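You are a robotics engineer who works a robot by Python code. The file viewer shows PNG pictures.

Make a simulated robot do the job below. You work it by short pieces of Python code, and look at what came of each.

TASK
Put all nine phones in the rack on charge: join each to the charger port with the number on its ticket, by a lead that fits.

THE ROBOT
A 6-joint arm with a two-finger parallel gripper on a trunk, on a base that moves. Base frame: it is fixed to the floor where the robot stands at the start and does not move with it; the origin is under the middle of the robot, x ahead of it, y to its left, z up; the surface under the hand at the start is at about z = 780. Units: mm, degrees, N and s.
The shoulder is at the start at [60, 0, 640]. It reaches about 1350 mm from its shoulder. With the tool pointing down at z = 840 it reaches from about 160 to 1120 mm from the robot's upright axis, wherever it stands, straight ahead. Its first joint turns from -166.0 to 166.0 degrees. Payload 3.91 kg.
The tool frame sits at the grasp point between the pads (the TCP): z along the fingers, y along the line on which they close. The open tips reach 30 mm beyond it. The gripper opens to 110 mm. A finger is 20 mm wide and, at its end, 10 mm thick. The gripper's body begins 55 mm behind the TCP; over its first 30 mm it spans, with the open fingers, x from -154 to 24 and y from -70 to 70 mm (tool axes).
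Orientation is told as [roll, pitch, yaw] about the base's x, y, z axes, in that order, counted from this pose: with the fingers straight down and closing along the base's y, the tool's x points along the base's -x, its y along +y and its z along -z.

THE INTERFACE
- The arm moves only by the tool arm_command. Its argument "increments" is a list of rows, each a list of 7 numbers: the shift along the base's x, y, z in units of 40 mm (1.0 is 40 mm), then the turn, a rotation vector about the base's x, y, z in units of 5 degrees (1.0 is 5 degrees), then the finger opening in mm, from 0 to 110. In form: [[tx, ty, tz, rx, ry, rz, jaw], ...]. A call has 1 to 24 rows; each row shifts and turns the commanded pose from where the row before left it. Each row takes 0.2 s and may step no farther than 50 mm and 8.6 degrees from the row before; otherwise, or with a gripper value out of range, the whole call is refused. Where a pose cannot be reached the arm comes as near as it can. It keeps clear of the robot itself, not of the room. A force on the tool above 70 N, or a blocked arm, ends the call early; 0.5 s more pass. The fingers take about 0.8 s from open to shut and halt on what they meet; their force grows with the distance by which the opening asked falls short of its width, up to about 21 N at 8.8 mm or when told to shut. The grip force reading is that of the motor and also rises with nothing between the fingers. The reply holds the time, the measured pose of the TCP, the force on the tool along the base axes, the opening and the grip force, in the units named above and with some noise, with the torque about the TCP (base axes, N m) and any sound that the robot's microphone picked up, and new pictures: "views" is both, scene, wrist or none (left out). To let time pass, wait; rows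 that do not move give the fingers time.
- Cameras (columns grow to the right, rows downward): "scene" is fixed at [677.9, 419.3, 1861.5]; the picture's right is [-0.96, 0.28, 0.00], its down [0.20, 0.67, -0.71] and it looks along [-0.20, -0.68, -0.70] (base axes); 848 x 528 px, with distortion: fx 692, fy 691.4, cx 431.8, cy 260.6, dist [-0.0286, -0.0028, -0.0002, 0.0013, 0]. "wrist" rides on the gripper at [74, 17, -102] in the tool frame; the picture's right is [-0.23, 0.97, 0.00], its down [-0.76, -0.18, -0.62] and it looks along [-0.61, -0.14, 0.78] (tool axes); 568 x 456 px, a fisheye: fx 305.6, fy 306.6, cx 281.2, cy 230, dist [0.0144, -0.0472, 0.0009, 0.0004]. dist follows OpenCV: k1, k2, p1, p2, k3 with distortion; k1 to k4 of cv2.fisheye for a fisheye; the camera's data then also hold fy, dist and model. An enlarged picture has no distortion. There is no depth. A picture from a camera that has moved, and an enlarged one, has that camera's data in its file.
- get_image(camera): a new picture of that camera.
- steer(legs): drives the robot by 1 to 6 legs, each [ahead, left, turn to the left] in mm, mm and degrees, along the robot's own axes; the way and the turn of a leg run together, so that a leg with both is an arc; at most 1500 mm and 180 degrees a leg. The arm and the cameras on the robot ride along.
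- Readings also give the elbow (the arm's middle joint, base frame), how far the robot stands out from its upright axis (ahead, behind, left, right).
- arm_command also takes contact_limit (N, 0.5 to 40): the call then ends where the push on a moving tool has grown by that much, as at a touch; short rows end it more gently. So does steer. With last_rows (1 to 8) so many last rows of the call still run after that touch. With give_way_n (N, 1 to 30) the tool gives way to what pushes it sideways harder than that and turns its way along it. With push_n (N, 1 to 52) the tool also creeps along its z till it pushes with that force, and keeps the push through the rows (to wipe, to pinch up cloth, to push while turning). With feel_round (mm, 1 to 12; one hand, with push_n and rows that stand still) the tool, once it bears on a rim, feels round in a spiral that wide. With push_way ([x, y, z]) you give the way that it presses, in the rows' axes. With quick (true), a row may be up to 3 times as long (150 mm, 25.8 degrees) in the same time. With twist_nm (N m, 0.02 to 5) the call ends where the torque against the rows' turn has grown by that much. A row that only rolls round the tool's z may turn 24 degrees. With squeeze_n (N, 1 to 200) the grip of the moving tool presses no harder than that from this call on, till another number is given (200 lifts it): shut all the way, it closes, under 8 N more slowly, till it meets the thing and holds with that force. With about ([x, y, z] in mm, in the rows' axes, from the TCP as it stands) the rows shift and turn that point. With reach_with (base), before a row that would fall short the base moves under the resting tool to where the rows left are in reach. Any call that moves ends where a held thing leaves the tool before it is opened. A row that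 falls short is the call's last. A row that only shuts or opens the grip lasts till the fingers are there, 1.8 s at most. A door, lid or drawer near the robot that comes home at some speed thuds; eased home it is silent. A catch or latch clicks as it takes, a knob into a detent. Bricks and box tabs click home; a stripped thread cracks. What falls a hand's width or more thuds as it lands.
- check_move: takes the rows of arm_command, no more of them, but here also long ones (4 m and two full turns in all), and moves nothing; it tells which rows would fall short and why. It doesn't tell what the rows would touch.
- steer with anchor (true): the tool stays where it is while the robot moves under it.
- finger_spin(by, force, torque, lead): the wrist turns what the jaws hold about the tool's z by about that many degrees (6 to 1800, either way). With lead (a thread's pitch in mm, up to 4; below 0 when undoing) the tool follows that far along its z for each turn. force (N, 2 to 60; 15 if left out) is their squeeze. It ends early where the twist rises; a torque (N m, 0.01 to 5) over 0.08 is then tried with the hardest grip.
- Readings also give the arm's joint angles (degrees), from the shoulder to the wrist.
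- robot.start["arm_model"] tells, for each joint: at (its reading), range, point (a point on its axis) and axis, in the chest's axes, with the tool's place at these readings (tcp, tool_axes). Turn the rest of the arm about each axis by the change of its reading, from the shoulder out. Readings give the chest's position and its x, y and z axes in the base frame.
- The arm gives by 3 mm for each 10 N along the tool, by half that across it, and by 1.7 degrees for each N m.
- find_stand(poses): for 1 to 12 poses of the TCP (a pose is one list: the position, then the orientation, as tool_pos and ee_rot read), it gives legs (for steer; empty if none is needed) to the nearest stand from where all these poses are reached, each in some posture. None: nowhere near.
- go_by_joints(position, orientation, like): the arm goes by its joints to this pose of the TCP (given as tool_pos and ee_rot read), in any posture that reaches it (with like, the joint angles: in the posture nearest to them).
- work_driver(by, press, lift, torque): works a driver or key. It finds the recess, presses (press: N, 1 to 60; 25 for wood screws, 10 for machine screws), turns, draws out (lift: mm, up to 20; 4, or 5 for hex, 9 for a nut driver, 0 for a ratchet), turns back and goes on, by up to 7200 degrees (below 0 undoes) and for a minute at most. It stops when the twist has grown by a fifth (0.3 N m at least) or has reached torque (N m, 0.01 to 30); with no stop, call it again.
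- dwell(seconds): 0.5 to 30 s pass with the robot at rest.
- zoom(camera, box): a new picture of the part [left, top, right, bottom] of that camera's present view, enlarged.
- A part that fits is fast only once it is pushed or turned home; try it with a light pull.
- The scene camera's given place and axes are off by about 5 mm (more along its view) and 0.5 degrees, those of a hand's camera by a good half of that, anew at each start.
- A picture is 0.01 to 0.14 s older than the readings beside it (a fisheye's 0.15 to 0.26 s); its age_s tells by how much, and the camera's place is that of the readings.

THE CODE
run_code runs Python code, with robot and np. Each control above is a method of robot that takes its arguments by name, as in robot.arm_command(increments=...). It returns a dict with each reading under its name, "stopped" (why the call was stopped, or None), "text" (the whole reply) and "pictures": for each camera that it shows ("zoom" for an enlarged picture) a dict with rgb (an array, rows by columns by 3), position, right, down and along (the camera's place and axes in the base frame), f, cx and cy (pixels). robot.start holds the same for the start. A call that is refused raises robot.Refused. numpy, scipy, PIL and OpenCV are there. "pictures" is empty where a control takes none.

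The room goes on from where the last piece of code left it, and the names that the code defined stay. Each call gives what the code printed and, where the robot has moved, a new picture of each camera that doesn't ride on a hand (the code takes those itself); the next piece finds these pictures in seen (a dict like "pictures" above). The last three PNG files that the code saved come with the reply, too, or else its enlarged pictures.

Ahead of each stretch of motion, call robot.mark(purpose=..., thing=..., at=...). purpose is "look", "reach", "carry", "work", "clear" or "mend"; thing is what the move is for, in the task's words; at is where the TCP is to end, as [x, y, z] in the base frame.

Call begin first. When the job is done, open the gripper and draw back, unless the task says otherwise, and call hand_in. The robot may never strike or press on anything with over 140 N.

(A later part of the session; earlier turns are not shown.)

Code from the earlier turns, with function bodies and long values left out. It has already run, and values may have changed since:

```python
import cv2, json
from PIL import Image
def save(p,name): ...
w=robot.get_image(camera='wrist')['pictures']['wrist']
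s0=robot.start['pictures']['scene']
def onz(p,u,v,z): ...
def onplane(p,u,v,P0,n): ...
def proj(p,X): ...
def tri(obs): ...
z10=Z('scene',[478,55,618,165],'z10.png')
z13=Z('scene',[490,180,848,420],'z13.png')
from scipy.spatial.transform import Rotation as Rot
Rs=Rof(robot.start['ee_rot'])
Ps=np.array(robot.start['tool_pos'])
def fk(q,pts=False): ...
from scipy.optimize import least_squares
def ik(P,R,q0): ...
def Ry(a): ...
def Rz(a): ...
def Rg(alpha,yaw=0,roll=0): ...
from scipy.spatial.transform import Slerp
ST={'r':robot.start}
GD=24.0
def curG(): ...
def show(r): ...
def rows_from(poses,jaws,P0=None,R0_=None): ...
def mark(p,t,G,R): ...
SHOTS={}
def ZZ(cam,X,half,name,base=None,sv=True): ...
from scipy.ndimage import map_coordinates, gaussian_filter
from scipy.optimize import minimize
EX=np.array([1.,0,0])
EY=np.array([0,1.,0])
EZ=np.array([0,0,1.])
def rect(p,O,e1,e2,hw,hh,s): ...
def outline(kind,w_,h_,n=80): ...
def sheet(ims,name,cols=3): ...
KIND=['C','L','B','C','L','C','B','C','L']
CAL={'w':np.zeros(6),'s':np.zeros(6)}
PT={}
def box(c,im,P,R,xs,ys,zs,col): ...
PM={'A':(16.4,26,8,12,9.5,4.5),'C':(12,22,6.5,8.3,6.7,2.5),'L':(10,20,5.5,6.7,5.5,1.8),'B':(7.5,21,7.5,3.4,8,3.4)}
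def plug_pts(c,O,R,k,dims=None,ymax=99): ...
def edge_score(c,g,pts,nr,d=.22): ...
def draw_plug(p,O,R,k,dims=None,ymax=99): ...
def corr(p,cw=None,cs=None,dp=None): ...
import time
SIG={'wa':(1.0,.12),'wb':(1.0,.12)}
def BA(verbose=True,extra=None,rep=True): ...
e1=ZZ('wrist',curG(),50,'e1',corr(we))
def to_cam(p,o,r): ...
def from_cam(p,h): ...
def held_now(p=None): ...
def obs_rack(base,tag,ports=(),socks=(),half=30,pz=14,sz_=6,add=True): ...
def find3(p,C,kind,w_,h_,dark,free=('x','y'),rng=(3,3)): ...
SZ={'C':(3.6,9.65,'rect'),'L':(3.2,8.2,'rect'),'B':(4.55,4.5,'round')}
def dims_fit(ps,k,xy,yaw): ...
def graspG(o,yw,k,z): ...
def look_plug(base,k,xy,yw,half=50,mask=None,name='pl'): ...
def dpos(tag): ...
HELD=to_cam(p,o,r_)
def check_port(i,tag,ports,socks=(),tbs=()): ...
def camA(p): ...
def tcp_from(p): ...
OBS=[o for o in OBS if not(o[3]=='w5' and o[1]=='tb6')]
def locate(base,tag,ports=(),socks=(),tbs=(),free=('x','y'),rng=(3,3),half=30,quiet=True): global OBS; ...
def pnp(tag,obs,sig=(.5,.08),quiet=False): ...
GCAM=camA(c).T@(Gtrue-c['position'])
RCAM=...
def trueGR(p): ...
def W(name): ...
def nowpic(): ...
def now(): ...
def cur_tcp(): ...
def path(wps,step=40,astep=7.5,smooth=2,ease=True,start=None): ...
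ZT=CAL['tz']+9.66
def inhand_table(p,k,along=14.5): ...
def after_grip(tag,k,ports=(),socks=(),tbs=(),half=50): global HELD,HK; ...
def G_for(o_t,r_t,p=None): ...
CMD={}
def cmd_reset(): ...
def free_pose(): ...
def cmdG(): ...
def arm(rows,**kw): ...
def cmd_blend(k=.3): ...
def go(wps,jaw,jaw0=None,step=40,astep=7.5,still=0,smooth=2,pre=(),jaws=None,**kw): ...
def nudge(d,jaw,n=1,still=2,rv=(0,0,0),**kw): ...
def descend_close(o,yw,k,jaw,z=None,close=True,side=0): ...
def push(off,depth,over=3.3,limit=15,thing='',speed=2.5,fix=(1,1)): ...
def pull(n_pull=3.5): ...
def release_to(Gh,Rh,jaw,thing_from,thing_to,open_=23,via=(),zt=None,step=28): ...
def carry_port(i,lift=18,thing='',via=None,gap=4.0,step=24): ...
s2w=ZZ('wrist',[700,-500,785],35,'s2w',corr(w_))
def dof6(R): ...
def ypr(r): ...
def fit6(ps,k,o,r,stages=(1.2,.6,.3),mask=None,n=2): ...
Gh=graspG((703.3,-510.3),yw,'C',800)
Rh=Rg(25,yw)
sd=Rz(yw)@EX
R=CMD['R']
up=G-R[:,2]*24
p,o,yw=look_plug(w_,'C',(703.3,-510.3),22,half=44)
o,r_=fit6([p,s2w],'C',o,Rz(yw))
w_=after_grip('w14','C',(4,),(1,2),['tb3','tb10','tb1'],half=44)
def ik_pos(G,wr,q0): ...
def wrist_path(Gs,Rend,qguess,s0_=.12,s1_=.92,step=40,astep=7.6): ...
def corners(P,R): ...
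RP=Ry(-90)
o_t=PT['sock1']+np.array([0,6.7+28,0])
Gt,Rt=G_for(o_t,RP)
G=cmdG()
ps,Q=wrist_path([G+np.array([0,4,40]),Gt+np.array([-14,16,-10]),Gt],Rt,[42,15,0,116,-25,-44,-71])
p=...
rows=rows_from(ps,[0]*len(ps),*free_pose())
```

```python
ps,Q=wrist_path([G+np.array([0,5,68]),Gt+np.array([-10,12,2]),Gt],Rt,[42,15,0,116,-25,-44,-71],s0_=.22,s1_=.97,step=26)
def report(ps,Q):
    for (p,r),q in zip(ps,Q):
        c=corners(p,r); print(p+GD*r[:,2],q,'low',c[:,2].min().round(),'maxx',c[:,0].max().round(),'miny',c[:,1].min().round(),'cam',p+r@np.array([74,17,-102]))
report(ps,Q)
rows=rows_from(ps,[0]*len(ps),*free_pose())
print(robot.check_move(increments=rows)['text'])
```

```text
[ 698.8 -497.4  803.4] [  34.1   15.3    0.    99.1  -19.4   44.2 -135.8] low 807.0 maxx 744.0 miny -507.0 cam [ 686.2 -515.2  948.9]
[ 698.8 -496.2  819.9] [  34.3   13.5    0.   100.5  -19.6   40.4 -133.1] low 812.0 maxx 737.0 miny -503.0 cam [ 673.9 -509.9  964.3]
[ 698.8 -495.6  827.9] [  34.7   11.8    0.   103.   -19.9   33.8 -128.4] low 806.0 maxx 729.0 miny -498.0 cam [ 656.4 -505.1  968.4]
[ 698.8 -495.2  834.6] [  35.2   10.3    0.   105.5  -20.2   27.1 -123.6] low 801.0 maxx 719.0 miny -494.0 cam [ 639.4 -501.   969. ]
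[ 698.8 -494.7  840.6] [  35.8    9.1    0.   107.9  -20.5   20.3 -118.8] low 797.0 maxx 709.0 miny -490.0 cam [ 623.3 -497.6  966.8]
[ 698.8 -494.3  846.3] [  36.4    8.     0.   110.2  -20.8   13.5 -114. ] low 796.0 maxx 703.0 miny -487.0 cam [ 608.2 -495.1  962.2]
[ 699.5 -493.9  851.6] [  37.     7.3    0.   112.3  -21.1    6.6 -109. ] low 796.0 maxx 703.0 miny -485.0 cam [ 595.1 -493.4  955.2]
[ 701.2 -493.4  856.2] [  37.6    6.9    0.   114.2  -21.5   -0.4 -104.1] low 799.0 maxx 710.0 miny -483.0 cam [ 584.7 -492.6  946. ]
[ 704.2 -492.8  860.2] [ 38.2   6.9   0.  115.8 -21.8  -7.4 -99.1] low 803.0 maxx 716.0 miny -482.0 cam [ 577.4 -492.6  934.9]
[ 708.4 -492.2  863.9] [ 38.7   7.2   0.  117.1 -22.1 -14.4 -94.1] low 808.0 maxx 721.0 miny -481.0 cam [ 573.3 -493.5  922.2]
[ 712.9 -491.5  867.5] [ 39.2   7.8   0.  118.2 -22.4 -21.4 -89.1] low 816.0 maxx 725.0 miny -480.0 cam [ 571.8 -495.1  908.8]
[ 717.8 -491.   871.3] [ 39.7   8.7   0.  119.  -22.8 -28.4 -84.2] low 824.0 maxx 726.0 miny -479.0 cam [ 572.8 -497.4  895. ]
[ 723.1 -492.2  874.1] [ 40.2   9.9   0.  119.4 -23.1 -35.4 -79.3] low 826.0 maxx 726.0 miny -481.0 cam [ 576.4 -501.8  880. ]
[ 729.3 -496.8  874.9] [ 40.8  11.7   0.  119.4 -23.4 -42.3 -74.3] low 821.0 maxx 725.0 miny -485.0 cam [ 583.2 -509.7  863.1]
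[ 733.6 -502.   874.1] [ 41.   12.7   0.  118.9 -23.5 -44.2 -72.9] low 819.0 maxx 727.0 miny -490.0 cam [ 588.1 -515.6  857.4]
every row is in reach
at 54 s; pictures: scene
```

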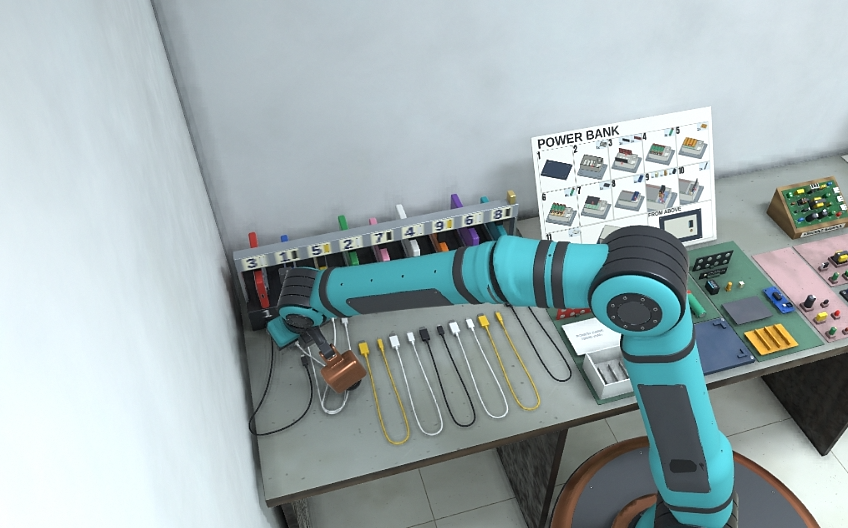

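```python
ps,Q=wrist_path([G+np.array([0,5,74]),Gt+np.array([-10,12,4]),Gt],Rt,[42,15,0,116,-25,-44,-71],s0_=.32,s1_=.99,step=28)
print([corners(p,r)[:,2].min().round() for p,r in ps])
rows=rows_from(ps,[0]*len(ps),*free_pose())
ck=robot.check_move(increments=rows)['text']; print(ck)
if 'every row' in ck:
    mark('carry','small plug of the white lead to phone 1',Gt+np.array([0,-34.7,0]),Rt)
    r=arm(rows+[[0]*7]*3); show(r); print(now()[0]-Gt)
    w_=W('w15')
    k1=ZZ('scene',Gt+np.array([-90,0,0]),70,'k1',corr(s0))
```

```text
[np.float64(808.0), np.float64(824.0), np.float64(817.0), np.float64(811.0), np.float64(807.0), np.float64(805.0), np.float64(804.0), np.float64(805.0), np.float64(808.0), np.float64(813.0), np.float64(819.0), np.float64(827.0), np.float64(828.0), np.float64(822.0), np.float64(819.0)]
every row is in reach
t 57.5 stop None G [734.38, -503.89, 874.02] rot [-89.8, -0.1, 64.6] F [1.0, -0.1, 0.9] T [-0.06, 0.01, -0.01] gap 10.8 21.2 q [41.0, 12.9, 0.0, 119.0, -22.6, -44.3, -73.2]
   > mean force: [0.24, -0.01, 0.43]
   > joints allow a turn about the tool's z of: [240.0, -100.0]
[ 0.7 -1.1  0.2]
at 58 s; pictures: scene, w15.png, k1.png
```

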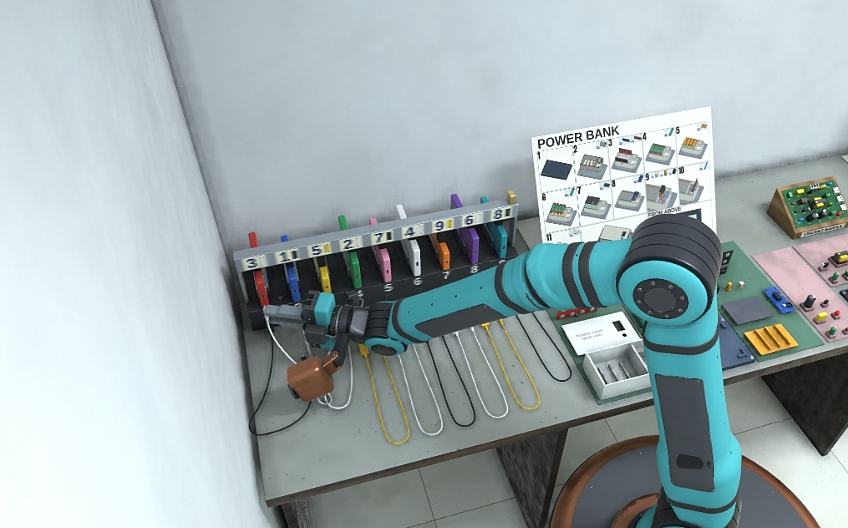

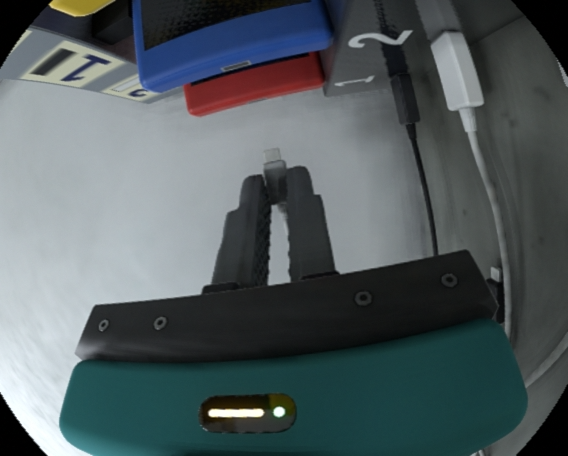

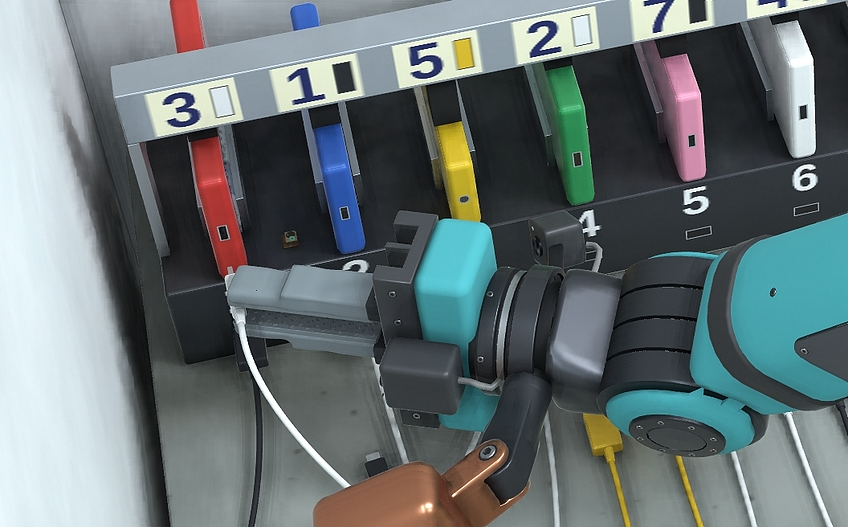

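```python
c=corr(w_); k2=ZZ('scene',c['position']+np.array([-10,0,0]),24,'k2',corr(s0),sv=False); im=k2['rgb'].copy()
A=camA(c); box(corr(k2),im,c['position'],A,(-13,13),(-13,13),(-24,0),(255,0,0))
k3=ZZ('scene',Gt+np.array([0,-25,0]),24,'k3',corr(s0))
sheet([k2['rgb'],im],'d.png',1)
k4=ZZ('wrist',now()[0]+np.array([6,-22,0]),70,'k4',corr(w_))
print(c['position'],A.T.round(2).tolist())
```

```text
[ 583.9 -518.   854.9] [[0.1, 0.21, -0.97], [-0.24, 0.95, 0.18], [0.97, 0.21, 0.14]]
at 58 s; pictures: k3.png, d.png, k4.png
```

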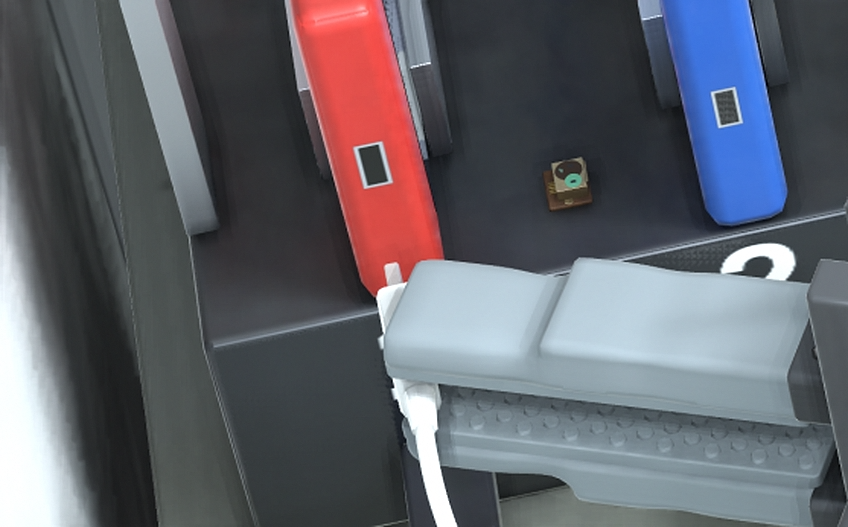

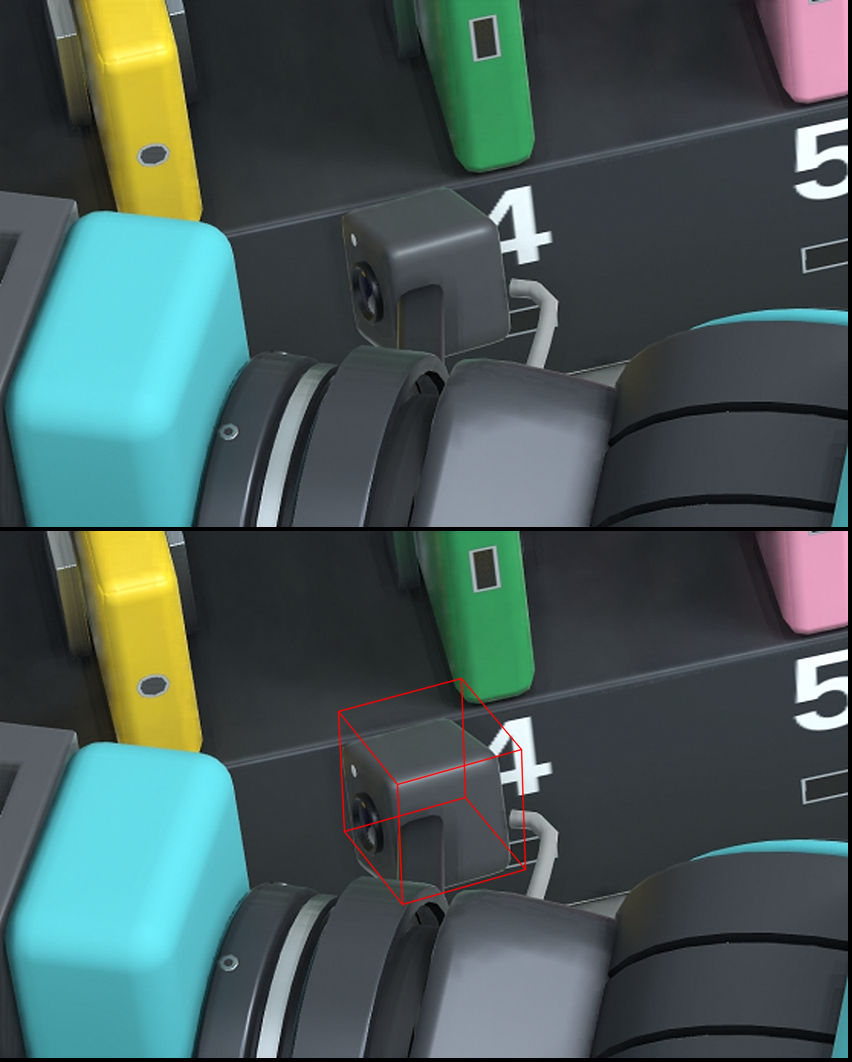

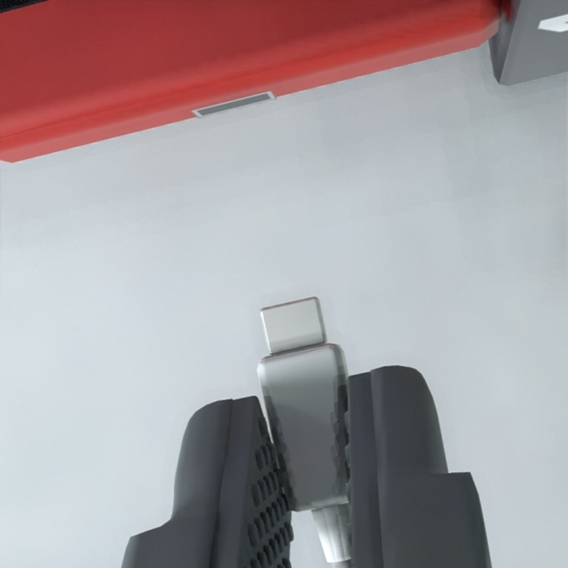

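```python
k3['tag']=None; k4['tag']='w15'
X,uv,sc,im=find3(k3,PT['sock1'],'rect',3.6,9.65,True,('x','z'),(2,3)); print('sock1 in scene',X-PT['sock1'],sc)
X,uv,sc,im=find3(k3,PT['sock2'],'rect',3.2,8.2,True,('x','z'),(2,3)); print('sock2 in scene',X-PT['sock2'],sc)
o,r_=from_cam(k4,HELD); print(o-PT['sock1'],ypr(RP.T@r_))
def hview(p,C,hw,hh,s=.08,g=5):
    im,A,B=rect(corr(p),C,-EX,EY,hw,hh,s); im=im.copy()
    for a in np.arange(np.ceil((C[0]-hw)/g)*g,C[0]+hw,g):
        u=int(round((C[0]-a+hw)/s)); im[::8,min(u,im.shape[1]-1)]=(0,0,255); cv2.putText(im,str(int(a)),(u-12,10),0,.35,(0,0,255),1)
    for b in np.arange(np.ceil((C[1]-hh)/g)*g,C[1]+hh,g):
        v=int(round((b-C[1]+hh)/s)); im[min(v,im.shape[0]-1),::8]=(0,0,255); cv2.putText(im,str(int(b)),(0,v-2),0,.35,(0,0,255),1)
    return im
a=hview(k3,[738,-515,o[2]+5.9],14,22,.06)
b=rect(corr(k2),PT['sock4'],-EX,-EZ,14,44,.12)[0]
sheet([a,b],'d.png',2)
P,R=cur_tcp(); k5=ZZ('scene',P+R@np.array([-110,0,-90]),40,'k5',corr(s0),sv=False)
im,A_,B_=rect(corr(k5),P+R@np.array([-100,-28,-90]),R[:,0],R[:,2],90,70,.2); im=im.copy()
for x in range(-180,-10,20): u=int((x+190)/.2); im[::5,u]=(255,255,0); cv2.putText(im,str(x),(u,12),0,.4,(255,255,0),1)
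for z in range(-160,-20,20): v=int((z+160)/.2); im[v,::5]=(255,255,0); cv2.putText(im,str(z),(0,v+12),0,.4,(255,255,0),1)
Image.fromarray(im).save('e.png')
print('base top',onplane(corr(k3),211,347,PT['port1'],EY),onplane(corr(k3),847,210,PT['port1'],EY))
```

```text
sock1 in scene [ 0.1  0.  -0. ] [11.3 11.5 12.2 12.3]
sock2 in scene [-0.1  0.  -0. ] [11.3 11.  12.1 11.8]
[ 0.6 33.5  0.1] [-0.2 -0.4 -0.1]
base top [ 776.  -552.6  836.7] [ 661.2 -552.6  837.2]
at 58 s; pictures: d.png, e.png
```

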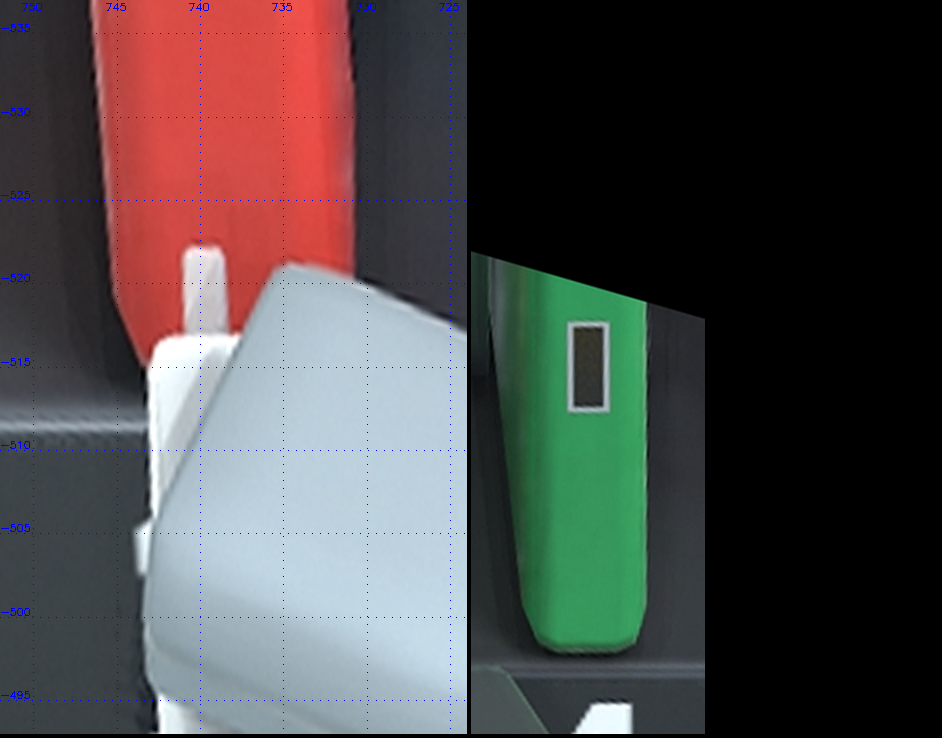

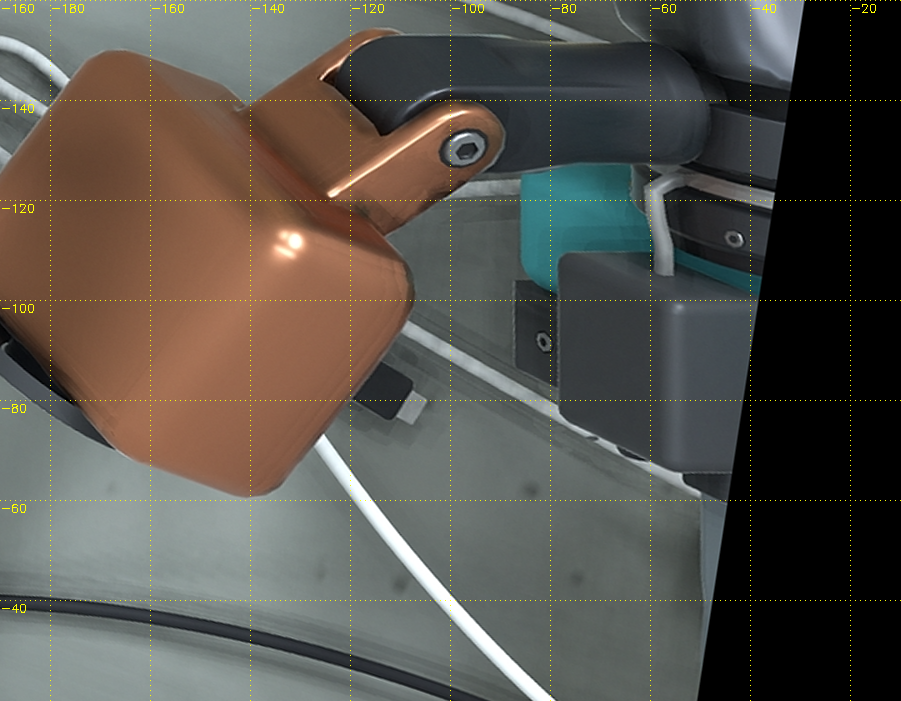

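```python
k5=ZZ('scene',P+R@np.array([-120,0,-90]),50,'k5',corr(s0),sv=False)
z10['tcp']=(Ps,Rs)
def cmask(p,extra=None):
    hsv=cv2.cvtColor(p['rgb'],cv2.COLOR_RGB2HSV); m=((hsv[...,0]>4)&(hsv[...,0]<16)&(hsv[...,1]>50)).astype(np.uint8)
    m=cv2.morphologyEx(m,cv2.MORPH_OPEN,np.ones((5,5))); n,lab,st,_=cv2.connectedComponentsWithStats(m); m=(lab==1+st[1:,4].argmax()).astype(np.uint8)
    pts=cv2.findNonZero(m)
    if extra is not None: pts=np.r_[pts,np.array(extra,np.int32)[:,None]]
    cv2.fillConvexPoly(m,cv2.convexHull(pts),1); return m
views=[(z10,[(121,292),(150,310),(226,326)]),(k5,None),(SHOTS['sc1'],[(570,284),(595,292),(622,275)])]
gx,gy,gz=np.meshgrid(np.arange(-200,-60,2.),np.arange(-60,60,2.),np.arange(-160,-20,2.),indexing='ij'); V=np.c_[gx.ravel(),gy.ravel(),gz.ravel()]; keep=np.ones(len(V),bool)
ims=[]
for p,ex in views:
    m=cmask(p,ex); P_,R_=p['tcp']; uv=np.round(proj(corr(p),P_+V@R_.T)).astype(int); ins=(uv[:,0]>=0)&(uv[:,0]<m.shape[1])&(uv[:,1]>=0)&(uv[:,1]<m.shape[0])
    k=np.zeros(len(V),bool); k[ins]=m[uv[ins,1],uv[ins,0]]>0; keep&=k
    im=p['rgb'].copy(); cv2.drawContours(im,cv2.findContours(m,0,1)[0],-1,(0,255,0),1); ims.append(im)
H=V[keep]; print(len(H),H.min(0),H.max(0))
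for a in (25,28,30,32,34,36):
    s,c_=np.sin(np.radians(a)),np.cos(np.radians(a)); h=(H[:,0]+10)*s+(30-H[:,2])*c_; print(a,h.min().round(1),H[h.argmin()])
sheet(ims[:2],'d.png',1)
```

```text
34517 [-160.  -26. -142.] [-74.  54. -44.]
25 22.0 [-138.   10.  -54.]
28 14.1 [-138.   10.  -54.]
30 8.7 [-138.   10.  -54.]
32 3.2 [-148.   -6.  -60.]
34 -2.6 [-148.   -6.  -60.]
36 -8.3 [-148.   -6.  -60.]
at 58 s; pictures: d.png
```

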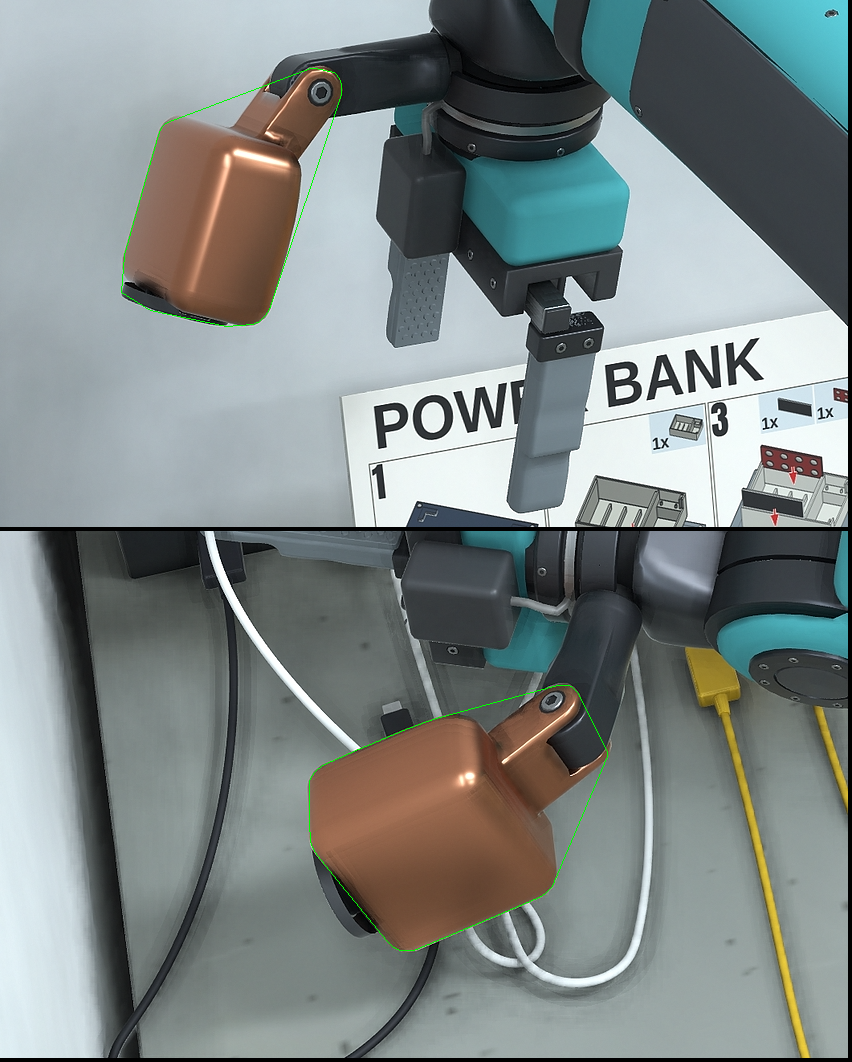

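```python
from scipy.spatial import ConvexHull
HULL=H[ConvexHull(H).vertices]
def corners(P,R):
    pts=[[x,y,z] for x in(-24,24) for y in(-55,55) for z in(-55,-110)]
    return P+np.r_[np.array(pts),HULL]@R.T
g=np.linspace(-1,1,9); CB=np.array([[11*a,11*b,-11+11*c] for a in g for b in g for c in g if max(abs(a),abs(b),abs(c))==1])
f0=onz(corr(z13),153,210,CAL['tz']); f1=onz(corr(z13),524,128,CAL['tz']); tp=tri([(corr(s0),531,129),(corr(w),157,192)])[0]; print('stand',f0,f1,tp)
def sdbox(X,lo,hi):
    d=np.maximum(np.array(lo)-X,X-np.array(hi)); return np.linalg.norm(np.maximum(d,0),axis=1)+np.minimum(d.max(1),0)
def cam_clear(G,R):
    A=R@RCAM.T; c=G-A@GCAM; X=c+CB@A.T; out={}
    out['phones']=min(sdbox(X,[PT[f'sock{i}'][0]-7.2,-700,837],[PT[f'sock{i}'][0]+7.2,-552.3,2*PT[f'sock{i}'][2]-837]).min() for i in range(1,10))
    out['base']=sdbox(X,[208,-700,770],[776,-552.4,837]).min()
    n=np.array([0,tp[2]-f0[2],-(tp[1]-f0[1])]); n/=np.linalg.norm(n); out['stand']=np.maximum((X-f0)@n,X[:,0]-f0[0]-3).min()
    return {k:round(float(v),1) for k,v in out.items()}
for ph,al,dz in ((1,15.9,6.9),(2,14,6.6),(8,14.5,6.6),(9,14,6.6)):
    for a in (20,22,25,27,30,32):
        s=''
        for roll in (-90,-87):
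            Rr=Ry(roll); Rt_=Rg(a,0,roll); G=PT[f'sock{ph}']+Rr@np.array([0,al,dz]); s+=str(cam_clear(G,Rt_))
        print(ph,a,s)
```

```text
stand [ 147.9 -529.4  778.9] [-274.9 -529.5  778.9] [ 149.2 -670.8 1060. ]
1 20 {'phones': -1.3, 'base': 1.7, 'stand': 409.3}{'phones': -1.6, 'base': 10.7, 'stand': 409.0}
1 22 {'phones': -2.2, 'base': 1.7, 'stand': 408.4}{'phones': -2.5, 'base': 10.8, 'stand': 408.2}
1 25 {'phones': -1.8, 'base': 1.7, 'stand': 407.5}{'phones': -2.1, 'base': 10.9, 'stand': 407.2}
1 27 {'phones': -1.1, 'base': 1.7, 'stand': 407.2}{'phones': -1.5, 'base': 11.0, 'stand': 406.9}
1 30 {'phones': -0.5, 'base': 2.1, 'stand': 407.1}{'phones': -0.5, 'base': 11.1, 'stand': 406.8}
1 32 {'phones': 2.8, 'base': 7.3, 'stand': 407.3}{'phones': 2.8, 'base': 13.1, 'stand': 407.0}
2 20 {'phones': -1.0, 'base': -2.3, 'stand': 347.6}{'phones': -1.2, 'base': 6.7, 'stand': 347.3}
2 22 {'phones': -1.8, 'base': -2.3, 'stand': 346.7}{'phones': -2.1, 'base': 6.8, 'stand': 346.4}
2 25 {'phones': -1.6, 'base': -2.3, 'stand': 345.8}{'phones': -1.7, 'base': 6.9, 'stand': 345.5}
2 27 {'phones': -0.8, 'base': -2.3, 'stand': 345.5}{'phones': -1.1, 'base': 6.9, 'stand': 345.2}
2 30 {'phones': -0.1, 'base': -0.6, 'stand': 345.4}{'phones': -0.5, 'base': 7.0, 'stand': 345.1}
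2 32 {'phones': 1.0, 'base': 4.8, 'stand': 345.5}{'phones': 1.0, 'base': 8.7, 'stand': 345.3}
8 20 {'phones': 81.0, 'base': 52.8, 'stand': -17.0}{'phones': 82.5, 'base': 55.5, 'stand': -15.5}
8 22 {'phones': 82.3, 'base': 54.0, 'stand': -14.4}{'phones': 83.7, 'base': 56.7, 'stand': -10.3}
8 25 {'phones': 83.7, 'base': 55.5, 'stand': -6.6}{'phones': 85.2, 'base': 58.2, 'stand': -2.5}
8 27 {'phones': 84.5, 'base': 56.2, 'stand': -1.3}{'phones': 86.0, 'base': 58.9, 'stand': 2.8}
8 30 {'phones': 85.4, 'base': 57.1, 'stand': 6.6}{'phones': 86.8, 'base': 59.8, 'stand': 10.8}
8 32 {'phones': 86.0, 'base': 58.0, 'stand': 11.9}{'phones': 87.5, 'base': 60.6, 'stand': 16.1}
9 20 {'phones': 143.3, 'base': 114.8, 'stand': -21.9}{'phones': 144.8, 'base': 116.6, 'stand': -17.9}
9 22 {'phones': 144.5, 'base': 116.0, 'stand': -16.8}{'phones': 146.0, 'base': 117.8, 'stand': -12.7}
9 25 {'phones': 146.0, 'base': 117.5, 'stand': -9.0}{'phones': 147.4, 'base': 119.3, 'stand': -4.8}
9 27 {'phones': 146.7, 'base': 118.3, 'stand': -3.7}{'phones': 148.2, 'base': 120.0, 'stand': 0.4}
9 30 {'phones': 147.5, 'base': 119.1, 'stand': 4.2}{'phones': 149.0, 'base': 120.9, 'stand': 8.4}
9 32 {'phones': 148.0, 'base': 119.6, 'stand': 9.5}{'phones': 149.5, 'base': 121.4, 'stand': 13.7}
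at 58 s; pictures: none, as the robot has not moved
```

```python
def visible(c,X,G,R,gap):
    """False where a finger hides the point"""
    P=G-GD*R[:,2]; a=(X-P)@R; b=(c['position']-P)@R; ok=np.ones(len(X),bool)
    for s in (-1,1):
        for lo,hi in (([-10.6,gap/2+.1,-55],[10.6,gap/2+11,30.6]),([-10.6,gap/2+.1,-55],[10.6,gap/2+15.5,11])):
            lo=np.array(lo,float);hi=np.array(hi,float)
            if s<0: lo[1],hi[1]=-hi[1],-lo[1]
            d=b-a; a2=a+d/np.linalg.norm(d,axis=1,keepdims=True)*1.5
            t1=(lo-a2)/d;t2=(hi-a2)/d; tn=np.minimum(t1,t2).max(1); tf=np.maximum(t1,t2).min(1); ok&=~((tf>np.maximum(tn,0))&(tn<1))
    return ok
def own_hidden(c,pl,o,r,k):
    b=r.T@(c['position']-o); bw,bl,bt=PM[k][:3]; lo=np.array([-bw/2+.4,.4,-bt/2+.4]); hi=np.array([bw/2-.4,bl-.4,bt/2-.4]); d=b-pl
    t1=(lo-pl)/d;t2=(hi-pl)/d; tn=np.minimum(t1,t2).max(1); tf=np.maximum(t1,t2).min(1); return (tf>np.maximum(tn,0))&(pl[:,1]<-.5)
def fit_held(ps,k,o,r,G,R,dofs,prior,stages=(.6,.3,.2),draw=True):
    cs=[corr(p) for p in ps]; D=np.array(dofs,float); x=np.zeros(len(D)); O=np.array(o,float); R_=r
    def pose(x): v=x@D; return O+v[:3],Rot.from_rotvec(np.radians(v[3:])).as_matrix()@R_
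    for d in stages:
        o,r=pose(x); loc=[]
        for p,c in zip(ps,cs):
            pts,nr=plug_pts(c,o,r,k); pl=(pts-o)@r; m=visible(c,pts,G,R,PM[k][0])&~own_hidden(c,pl,o,r,k)&(pts[:,1]>-552.2)
            s_=max(.7,.6*d*p['f']/abs((o-c['position'])@c['along'])); loc.append((pl[m],nr[m]@r,gaussian_filter(p['rgb'].astype(np.float32),(s_,s_,0))))
        def cost(x):
            o,r=pose(x); return -sum(edge_score(c,g,o+pl@r.T,nl@r.T,d) for c,(pl,nl,g) in zip(cs,loc))+.1*float(np.sum((x/np.array(prior))**2))
        x=minimize(cost,x,method='Nelder-Mead',options={'initial_simplex':np.r_[[x],x+np.eye(len(x))*d],'xatol':.02,'fatol':.001}).x
    o,r=pose(x); ims=[]
    for p,c,(pl,nl,g) in zip(ps,cs,loc):
        u0,v0=proj(c,o)[0]; sc_=(16 if p['f']>3000 else 14)/(p['f']/abs((o-c['position'])@c['along'])); M=np.array([[sc_,0,230-sc_*u0],[0,sc_,230-sc_*v0]])
        im=cv2.warpAffine(p['rgb'],M,(460,500),flags=cv2.INTER_CUBIC)
        for u,v in proj(c,o+pl@r.T)@M[:,:2].T+M[:,2]: cv2.circle(im,(int(round(u*8)),int(round(v*8))),9,(0,0,255),-1,cv2.LINE_AA,3)
        ims.append(im)
    return o,r,x,-cost(x),ims
RD=[[1,0,0,0,0,0],[0,1,0,0,0,0],[0,0,1,0,0,0],[0,0,0,0,0,4],[0,0,0,2.5,0,0]]
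ims0=locate(w_,'w15',(),(1,2),[],free=('z','y'),rng=(3,3),quiet=False)
G,R=now(); o,r_=from_cam(k4,HELD)
o,r_,x,sc,ims=fit_held([k3,k4],'C',o,r_,G,R,RD,[3,3,3,4,.3]); print(o-PT['sock1'],ypr(r_@RP.T),x.round(2).tolist(),sc)
sheet(ims+[np.vstack(ims0)],'d.png',3)
```

```text
sock1 [0.0, 0.5, 1.62] [7.8, 7.9, 5.6, 5.5]
sock2 [0.0, 0.68, 1.68] [10.0, 9.8, 9.2, 9.1]
pnp [0.01, -0.69, -0.71, 0.06, -0.06, 0.02] sd [0.47, 0.25, 0.18] res {'sock1': 0.8, 'sock2': 1.0}
[-0.5 33.3 -1.9] [ 1.1  0.3 -0.1] [-0.69, 0.29, -0.36, 0.35, 0.04] 17.754698
at 58 s; pictures: d.png
```

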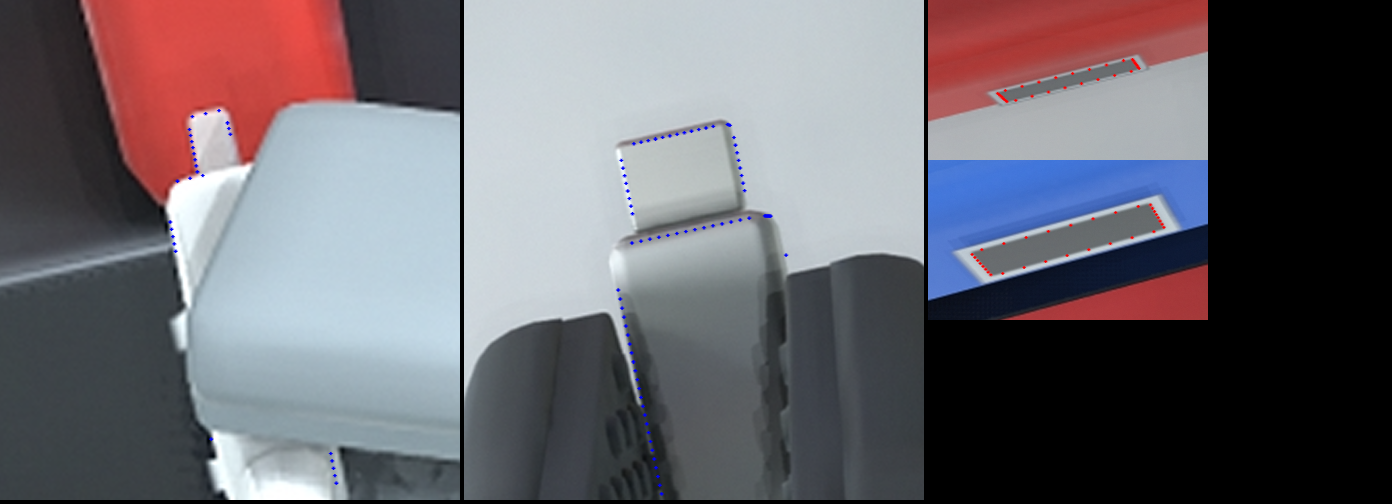

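```python
OBS=[o for o in OBS if o[3] not in ('w12',)]
for k in list(SIG): 
    if k not in('wa','wb'): SIG[k]=(.6,.08)
CAL['tz0']=(CAL['tz'],.3); Gold=now()[0]
t0=time.time(); BA(); print(time.time()-t0)
D=np.array([v for k,v in CAL['dp'].items() if k not in('w0','wa','wb')]); print('mean',D.mean(0).round(2).tolist(),'sd',D.std(0).round(2).tolist())
DP0=np.zeros(6); CAL['dp']['_']=DP0.copy(); tz=CAL['tz']; ZT=tz+9.66
c=corr(e1); zc=tz+8.45; a=onz(c,182,178,zc); b=onz(c,363,140,zc); o1,r1=inhand_table(e1,'A'); al=((0.5*(a+b)-o1)@Rz(12.1))[1]+11.6-.4
GCAM=camA(c).T@(o1+Rz(12.1)@np.array([0,al,5.66])-c['position'])
RCAM=Rot.from_matrix([camA(corr(SHOTS[n])).T@SHOTS[n]['tcp'][1] for n in ('wc','we','wf','w3','w4','w5','w6','w7','w9','w10','w11','w13','w14','w15')]).mean().as_matrix()
o,r_=inhand_table(SHOTS['w14_h'],'C',15.9); HELD=to_cam(SHOTS['w14_h'],o,r_)
print('G shift',now()[0]-Gold); cmd_blend(.7)
G,R=now(); o,r_=from_cam(k4,HELD); print('pred',o-PT['sock1'])
o,r_,x,sc,ims=fit_held([k3,k4],'C',o,r_,G,R,RD,[3,3,3,4,.3]); print(o-PT['sock1'],ypr(r_@RP.T),x.round(2).tolist(),sc)
print('relief',onz(corr(k3),424,415,o[2])-o,'tip',onz(corr(k3),392.5,270,o[2]+4)-o)
Image.fromarray(cv2.resize(k3['rgb'][240:480,340:500],None,fx=4,fy=4,interpolation=cv2.INTER_CUBIC)).save('d.png')
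```

```text
cost 33.6 n 473 cw [1.03, -1.36, -4.75, -0.14, 0.12, -0.11] [0.23, 0.41, 0.42, 0.08, 0.05, 0.09] cs [-4.37, -4.16, -9.07, 0.45, -0.33, 0.29] tz 778.89 0.27 fg [-0.   0.4]
1 [740.13, -552.65, 797.83] [740.07, -552.62, 873.96]
5 [491.82, -552.22, 797.84] [491.83, -552.28, 870.08]
9 [243.5, -551.95, 797.84] [243.4, -552.16, 869.77]
{'w6': [0.07, 0.17, 0.16, 0.01, 0.0, 0.05], 'w7': [0.06, -0.49, -0.13, 0.0, -0.01, 0.02], 'w9': [-0.14, 0.15, -0.21, 0.01, -0.0, -0.0], 'wa': [0.24, -0.26, -0.85, -0.04, 0.05, 0.0], 'wb': [-1.31, 0.37, -0.56, 0.03, 0.06, -0.04], 'wc': [0.3, -0.12, -0.13, -0.0, -0.01, 0.03], 'we': [0.15, 0.04, 0.06, -0.0, -0.01, 0.0], 'wf': [-0.03, 0.11, 0.99, -0.03, -0.03, 0.04]}
4.599454164505005
mean [0.04, -0.03, 0.07, 0.0, -0.01, 0.0] sd [0.23, 0.34, 0.38, 0.03, 0.03, 0.03]
on table [752.36, -423.0, 782.89] yaw 12.7 tool yaw 12.2 sc 9.5 G-o [0.03, 14.76, 6.07]
on table [705.35, -512.94, 782.14] yaw 23.2 tool yaw 23.1 sc 10.5 G-o [0.25, 15.88, 6.5]
G shift [-0.3  0.1  0.1]
   true-cmd [0.04, -1.54, -1.45] [0.14, -0.08, -0.39]
pred [ 0.  33.1 -1.6]
[-0.5 33.4 -1.7] [ 1.1  0.2 -0.1] [-0.5, 0.24, -0.16, 0.36, 0.02] 17.41788
relief [-1.3 26.6  0. ] tip [-0.1 -4.9  4. ]
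at 58 s; pictures: d.png
```

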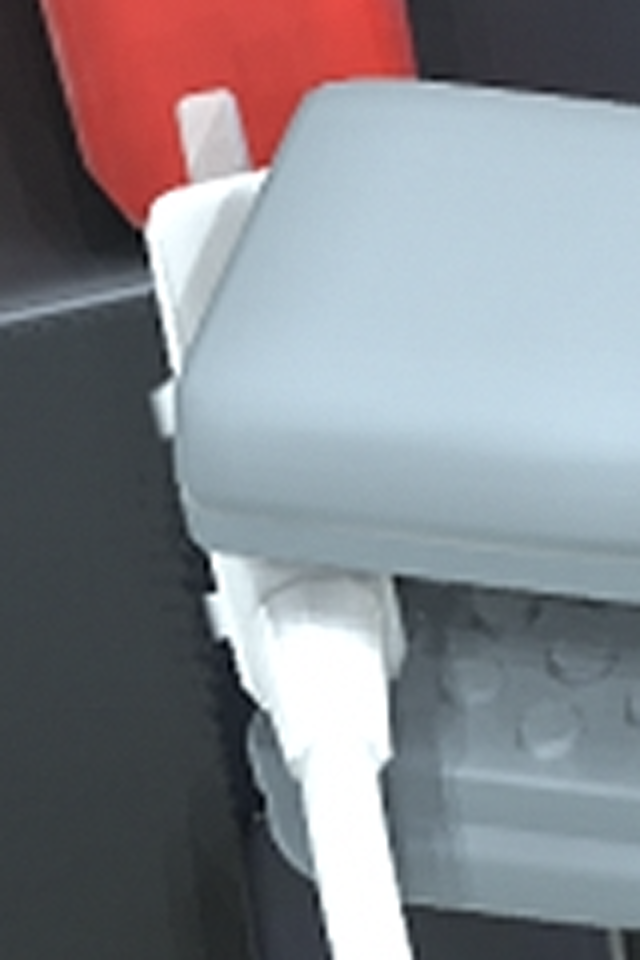

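```python
r_=Rz(2.0)@RP; o=o+np.array([-.05,0,.1]); HELD=to_cam(k4,o,r_)
def tip_of(o,r,k): return o+r@np.array([0,-PM[k][4],0])
r_t=Rz(-4.3)@RP; o_t=PT['sock1']+np.array([0,3.5,0])+r_t@np.array([0,6.7,0]); Gt,Rt=G_for(o_t,r_t)
print(cam_clear(Gt+np.array([0,-10.2,0]),Rt),cam_clear(Gt,Rt))
r=go([(Gt,Rt)],0,step=10,astep=3,still=4)
def check_sock(i,tag,k,prior=(1.5,1.5,1.5,.15,.15),socks=None,free=('z','y')):
    global HELD
    w=W(tag); S=PT[f'sock{i}']
    ps=ZZ('scene',S+np.array([0,10,0]),22,tag+'_s',corr(s0),sv=False); ps['tag']=None
    ph=ZZ('wrist',S+np.array([0,10,0]),44,tag+'_h',corr(w),sv=False); ph['tag']=tag
    return w,ps,ph
w_,ps_,ph_=check_sock(1,'w16','C'); save(ps_,'e.png'); save(ph_,'d.png')
```

```text
{'phones': 3.3, 'base': 7.0, 'stand': 409.6} {'phones': 12.7, 'base': 17.0, 'stand': 409.6}
t 59.2 stop None G [735.68, -525.18, 875.43] rot [-89.6, -0.2, 58.1] F [-0.1, 0.7, 0.3] T [-0.03, -0.01, -0.02] gap 10.8 21.4 q [40.1, 13.6, 0.0, 117.6, -12.5, -41.7, -80.5]
   > mean force: [-0.03, 0.15, -0.18]
   > joints allow a turn about the tool's z of: [250.0, -90.0]
   off target [0.71, 0.19, 0.1] [0.15, 0.28, -0.13] 8 rows
at 59 s; pictures: scene, w16.png, e.png, d.png
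```

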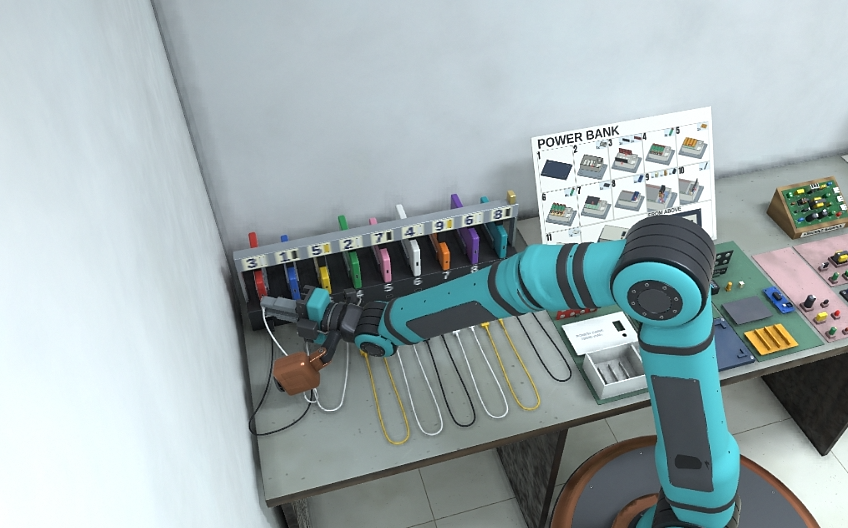

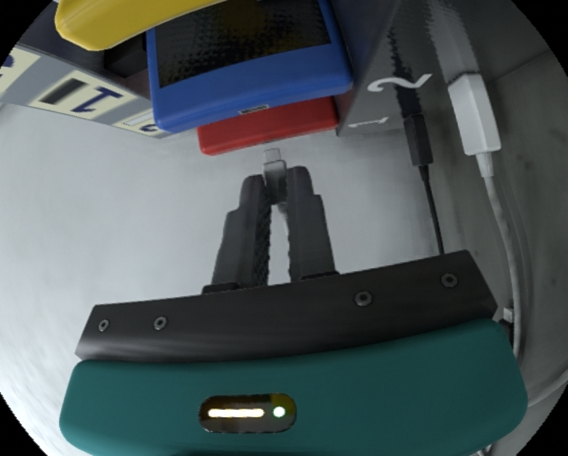

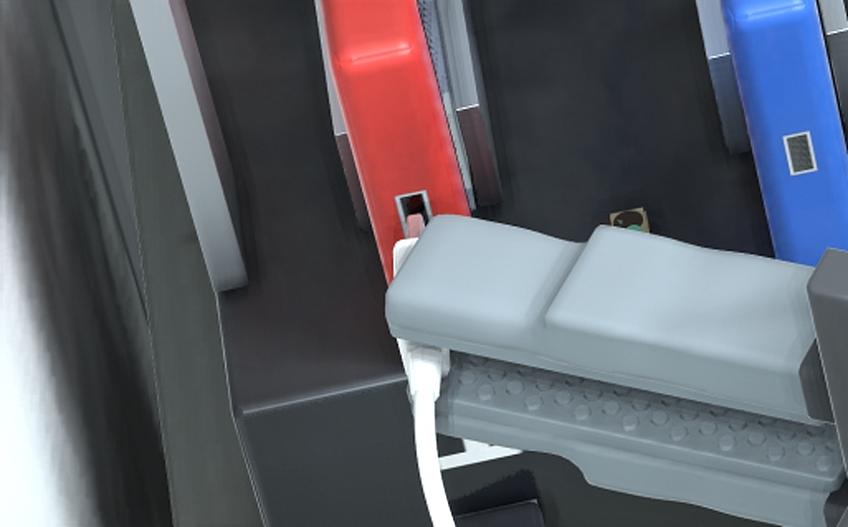

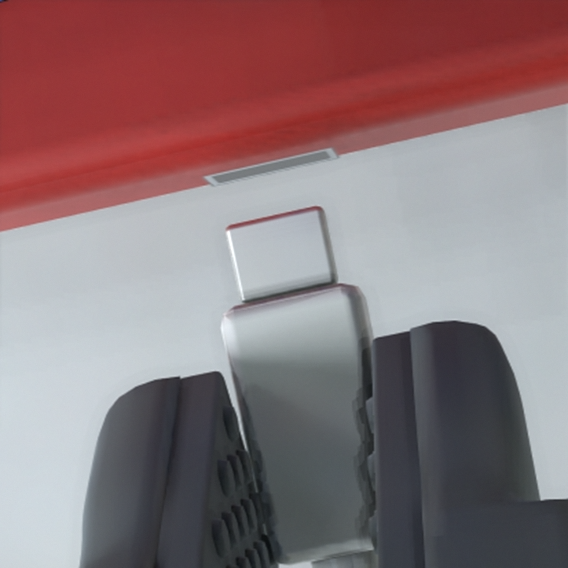

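```python
def meas_sock(i,tag,k,w,ps,ph,socks,prior=(1.5,1.5,1.5,.1,.1)):
    ims0=locate(w,tag,(),socks,[],free=('z','y'),rng=(3,3))
    G,R=now(); o,r_=from_cam(ph,HELD); S=PT[f'sock{i}']; print('pred tip',(tip_of(o,r_,k)-S).round(2).tolist())
    o,r_,x,sc,ims=fit_held([ps,ph],k,o,r_,G,R,RD,prior); off=tip_of(o,r_,k)-S
    print('tip off',off.round(2).tolist(),'skew z,x,roll',ypr(r_@RP.T),x.round(2).tolist(),round(float(sc),1))
    a,b,kd=SZ[KIND[i-1]]; ol=outline(kd,a,b,40); c=corr(ps); u0,v0=proj(c,o)[0]; sc_=16/(ps['f']/abs((o-c['position'])@c['along']))
    for u,v in (proj(c,S+ol[:,:1]*EX+ol[:,1:]*EZ)-[u0,v0])*sc_+230: cv2.circle(ims[0],(int(round(u*8)),int(round(v*8))),8,(0,255,0),-1,cv2.LINE_AA,3)
    sheet(ims+[np.vstack(ims0)],'d.png',3); return off,o,r_
off,o,r_=meas_sock(1,'w16','C',w_,ps_,ph_,(1,2))
```

```text
pnp [-0.13, 0.2, 0.66, -0.01, -0.03, 0.04] sd [0.44, 0.21, 0.16] res {'sock1': 0.3, 'sock2': 0.2}
pred tip [0.53, 3.99, 0.76]
tip off [-0.07, 4.22, 0.93] skew z,x,roll [-4.8  0.1  0.3] [-0.56, 0.23, 0.17, -0.09, -0.01] 14.9
at 59 s; pictures: d.png
```

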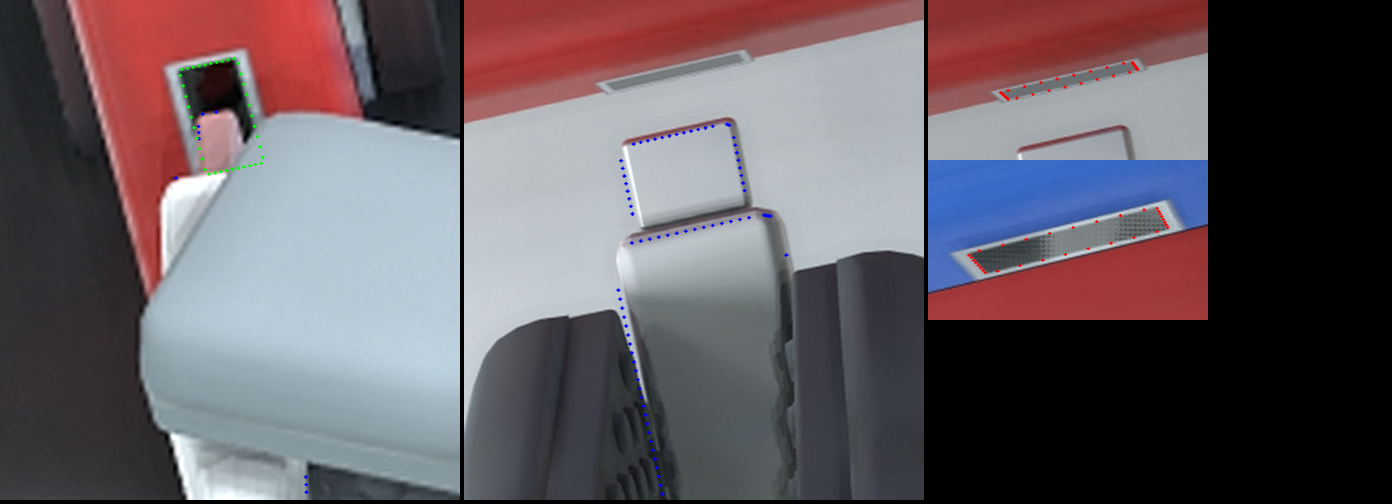

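```python
off=np.array([-.05,4.0,.7])
r,d=push(off,6.7,over=2.8,limit=14,thing='small plug of the white lead into phone 1',speed=2)
w_,ps_,ph_=check_sock(1,'w17','C'); sheet([ps_['rgb'],ph_['rgb']],'d.png',2)
```

```text
t 61.6 stop None G [735.83, -535.23, 876.47] rot [-89.7, -0.2, 58.8] F [0.4, 10.2, 1.0] T [-0.04, 0.0, 0.28] gap 10.8 21.0 q [41.1, 14.2, 0.0, 116.8, -14.9, -41.9, -78.7]
   > mean force: [1.2, 9.04, 0.95]
   > joints allow a turn about the tool's z of: [250.0, -90.0]
   > heard: snap
   went [0.04, -9.63, -0.3] needed 10.7
at 62 s; pictures: scene, w17.png, d.png
```

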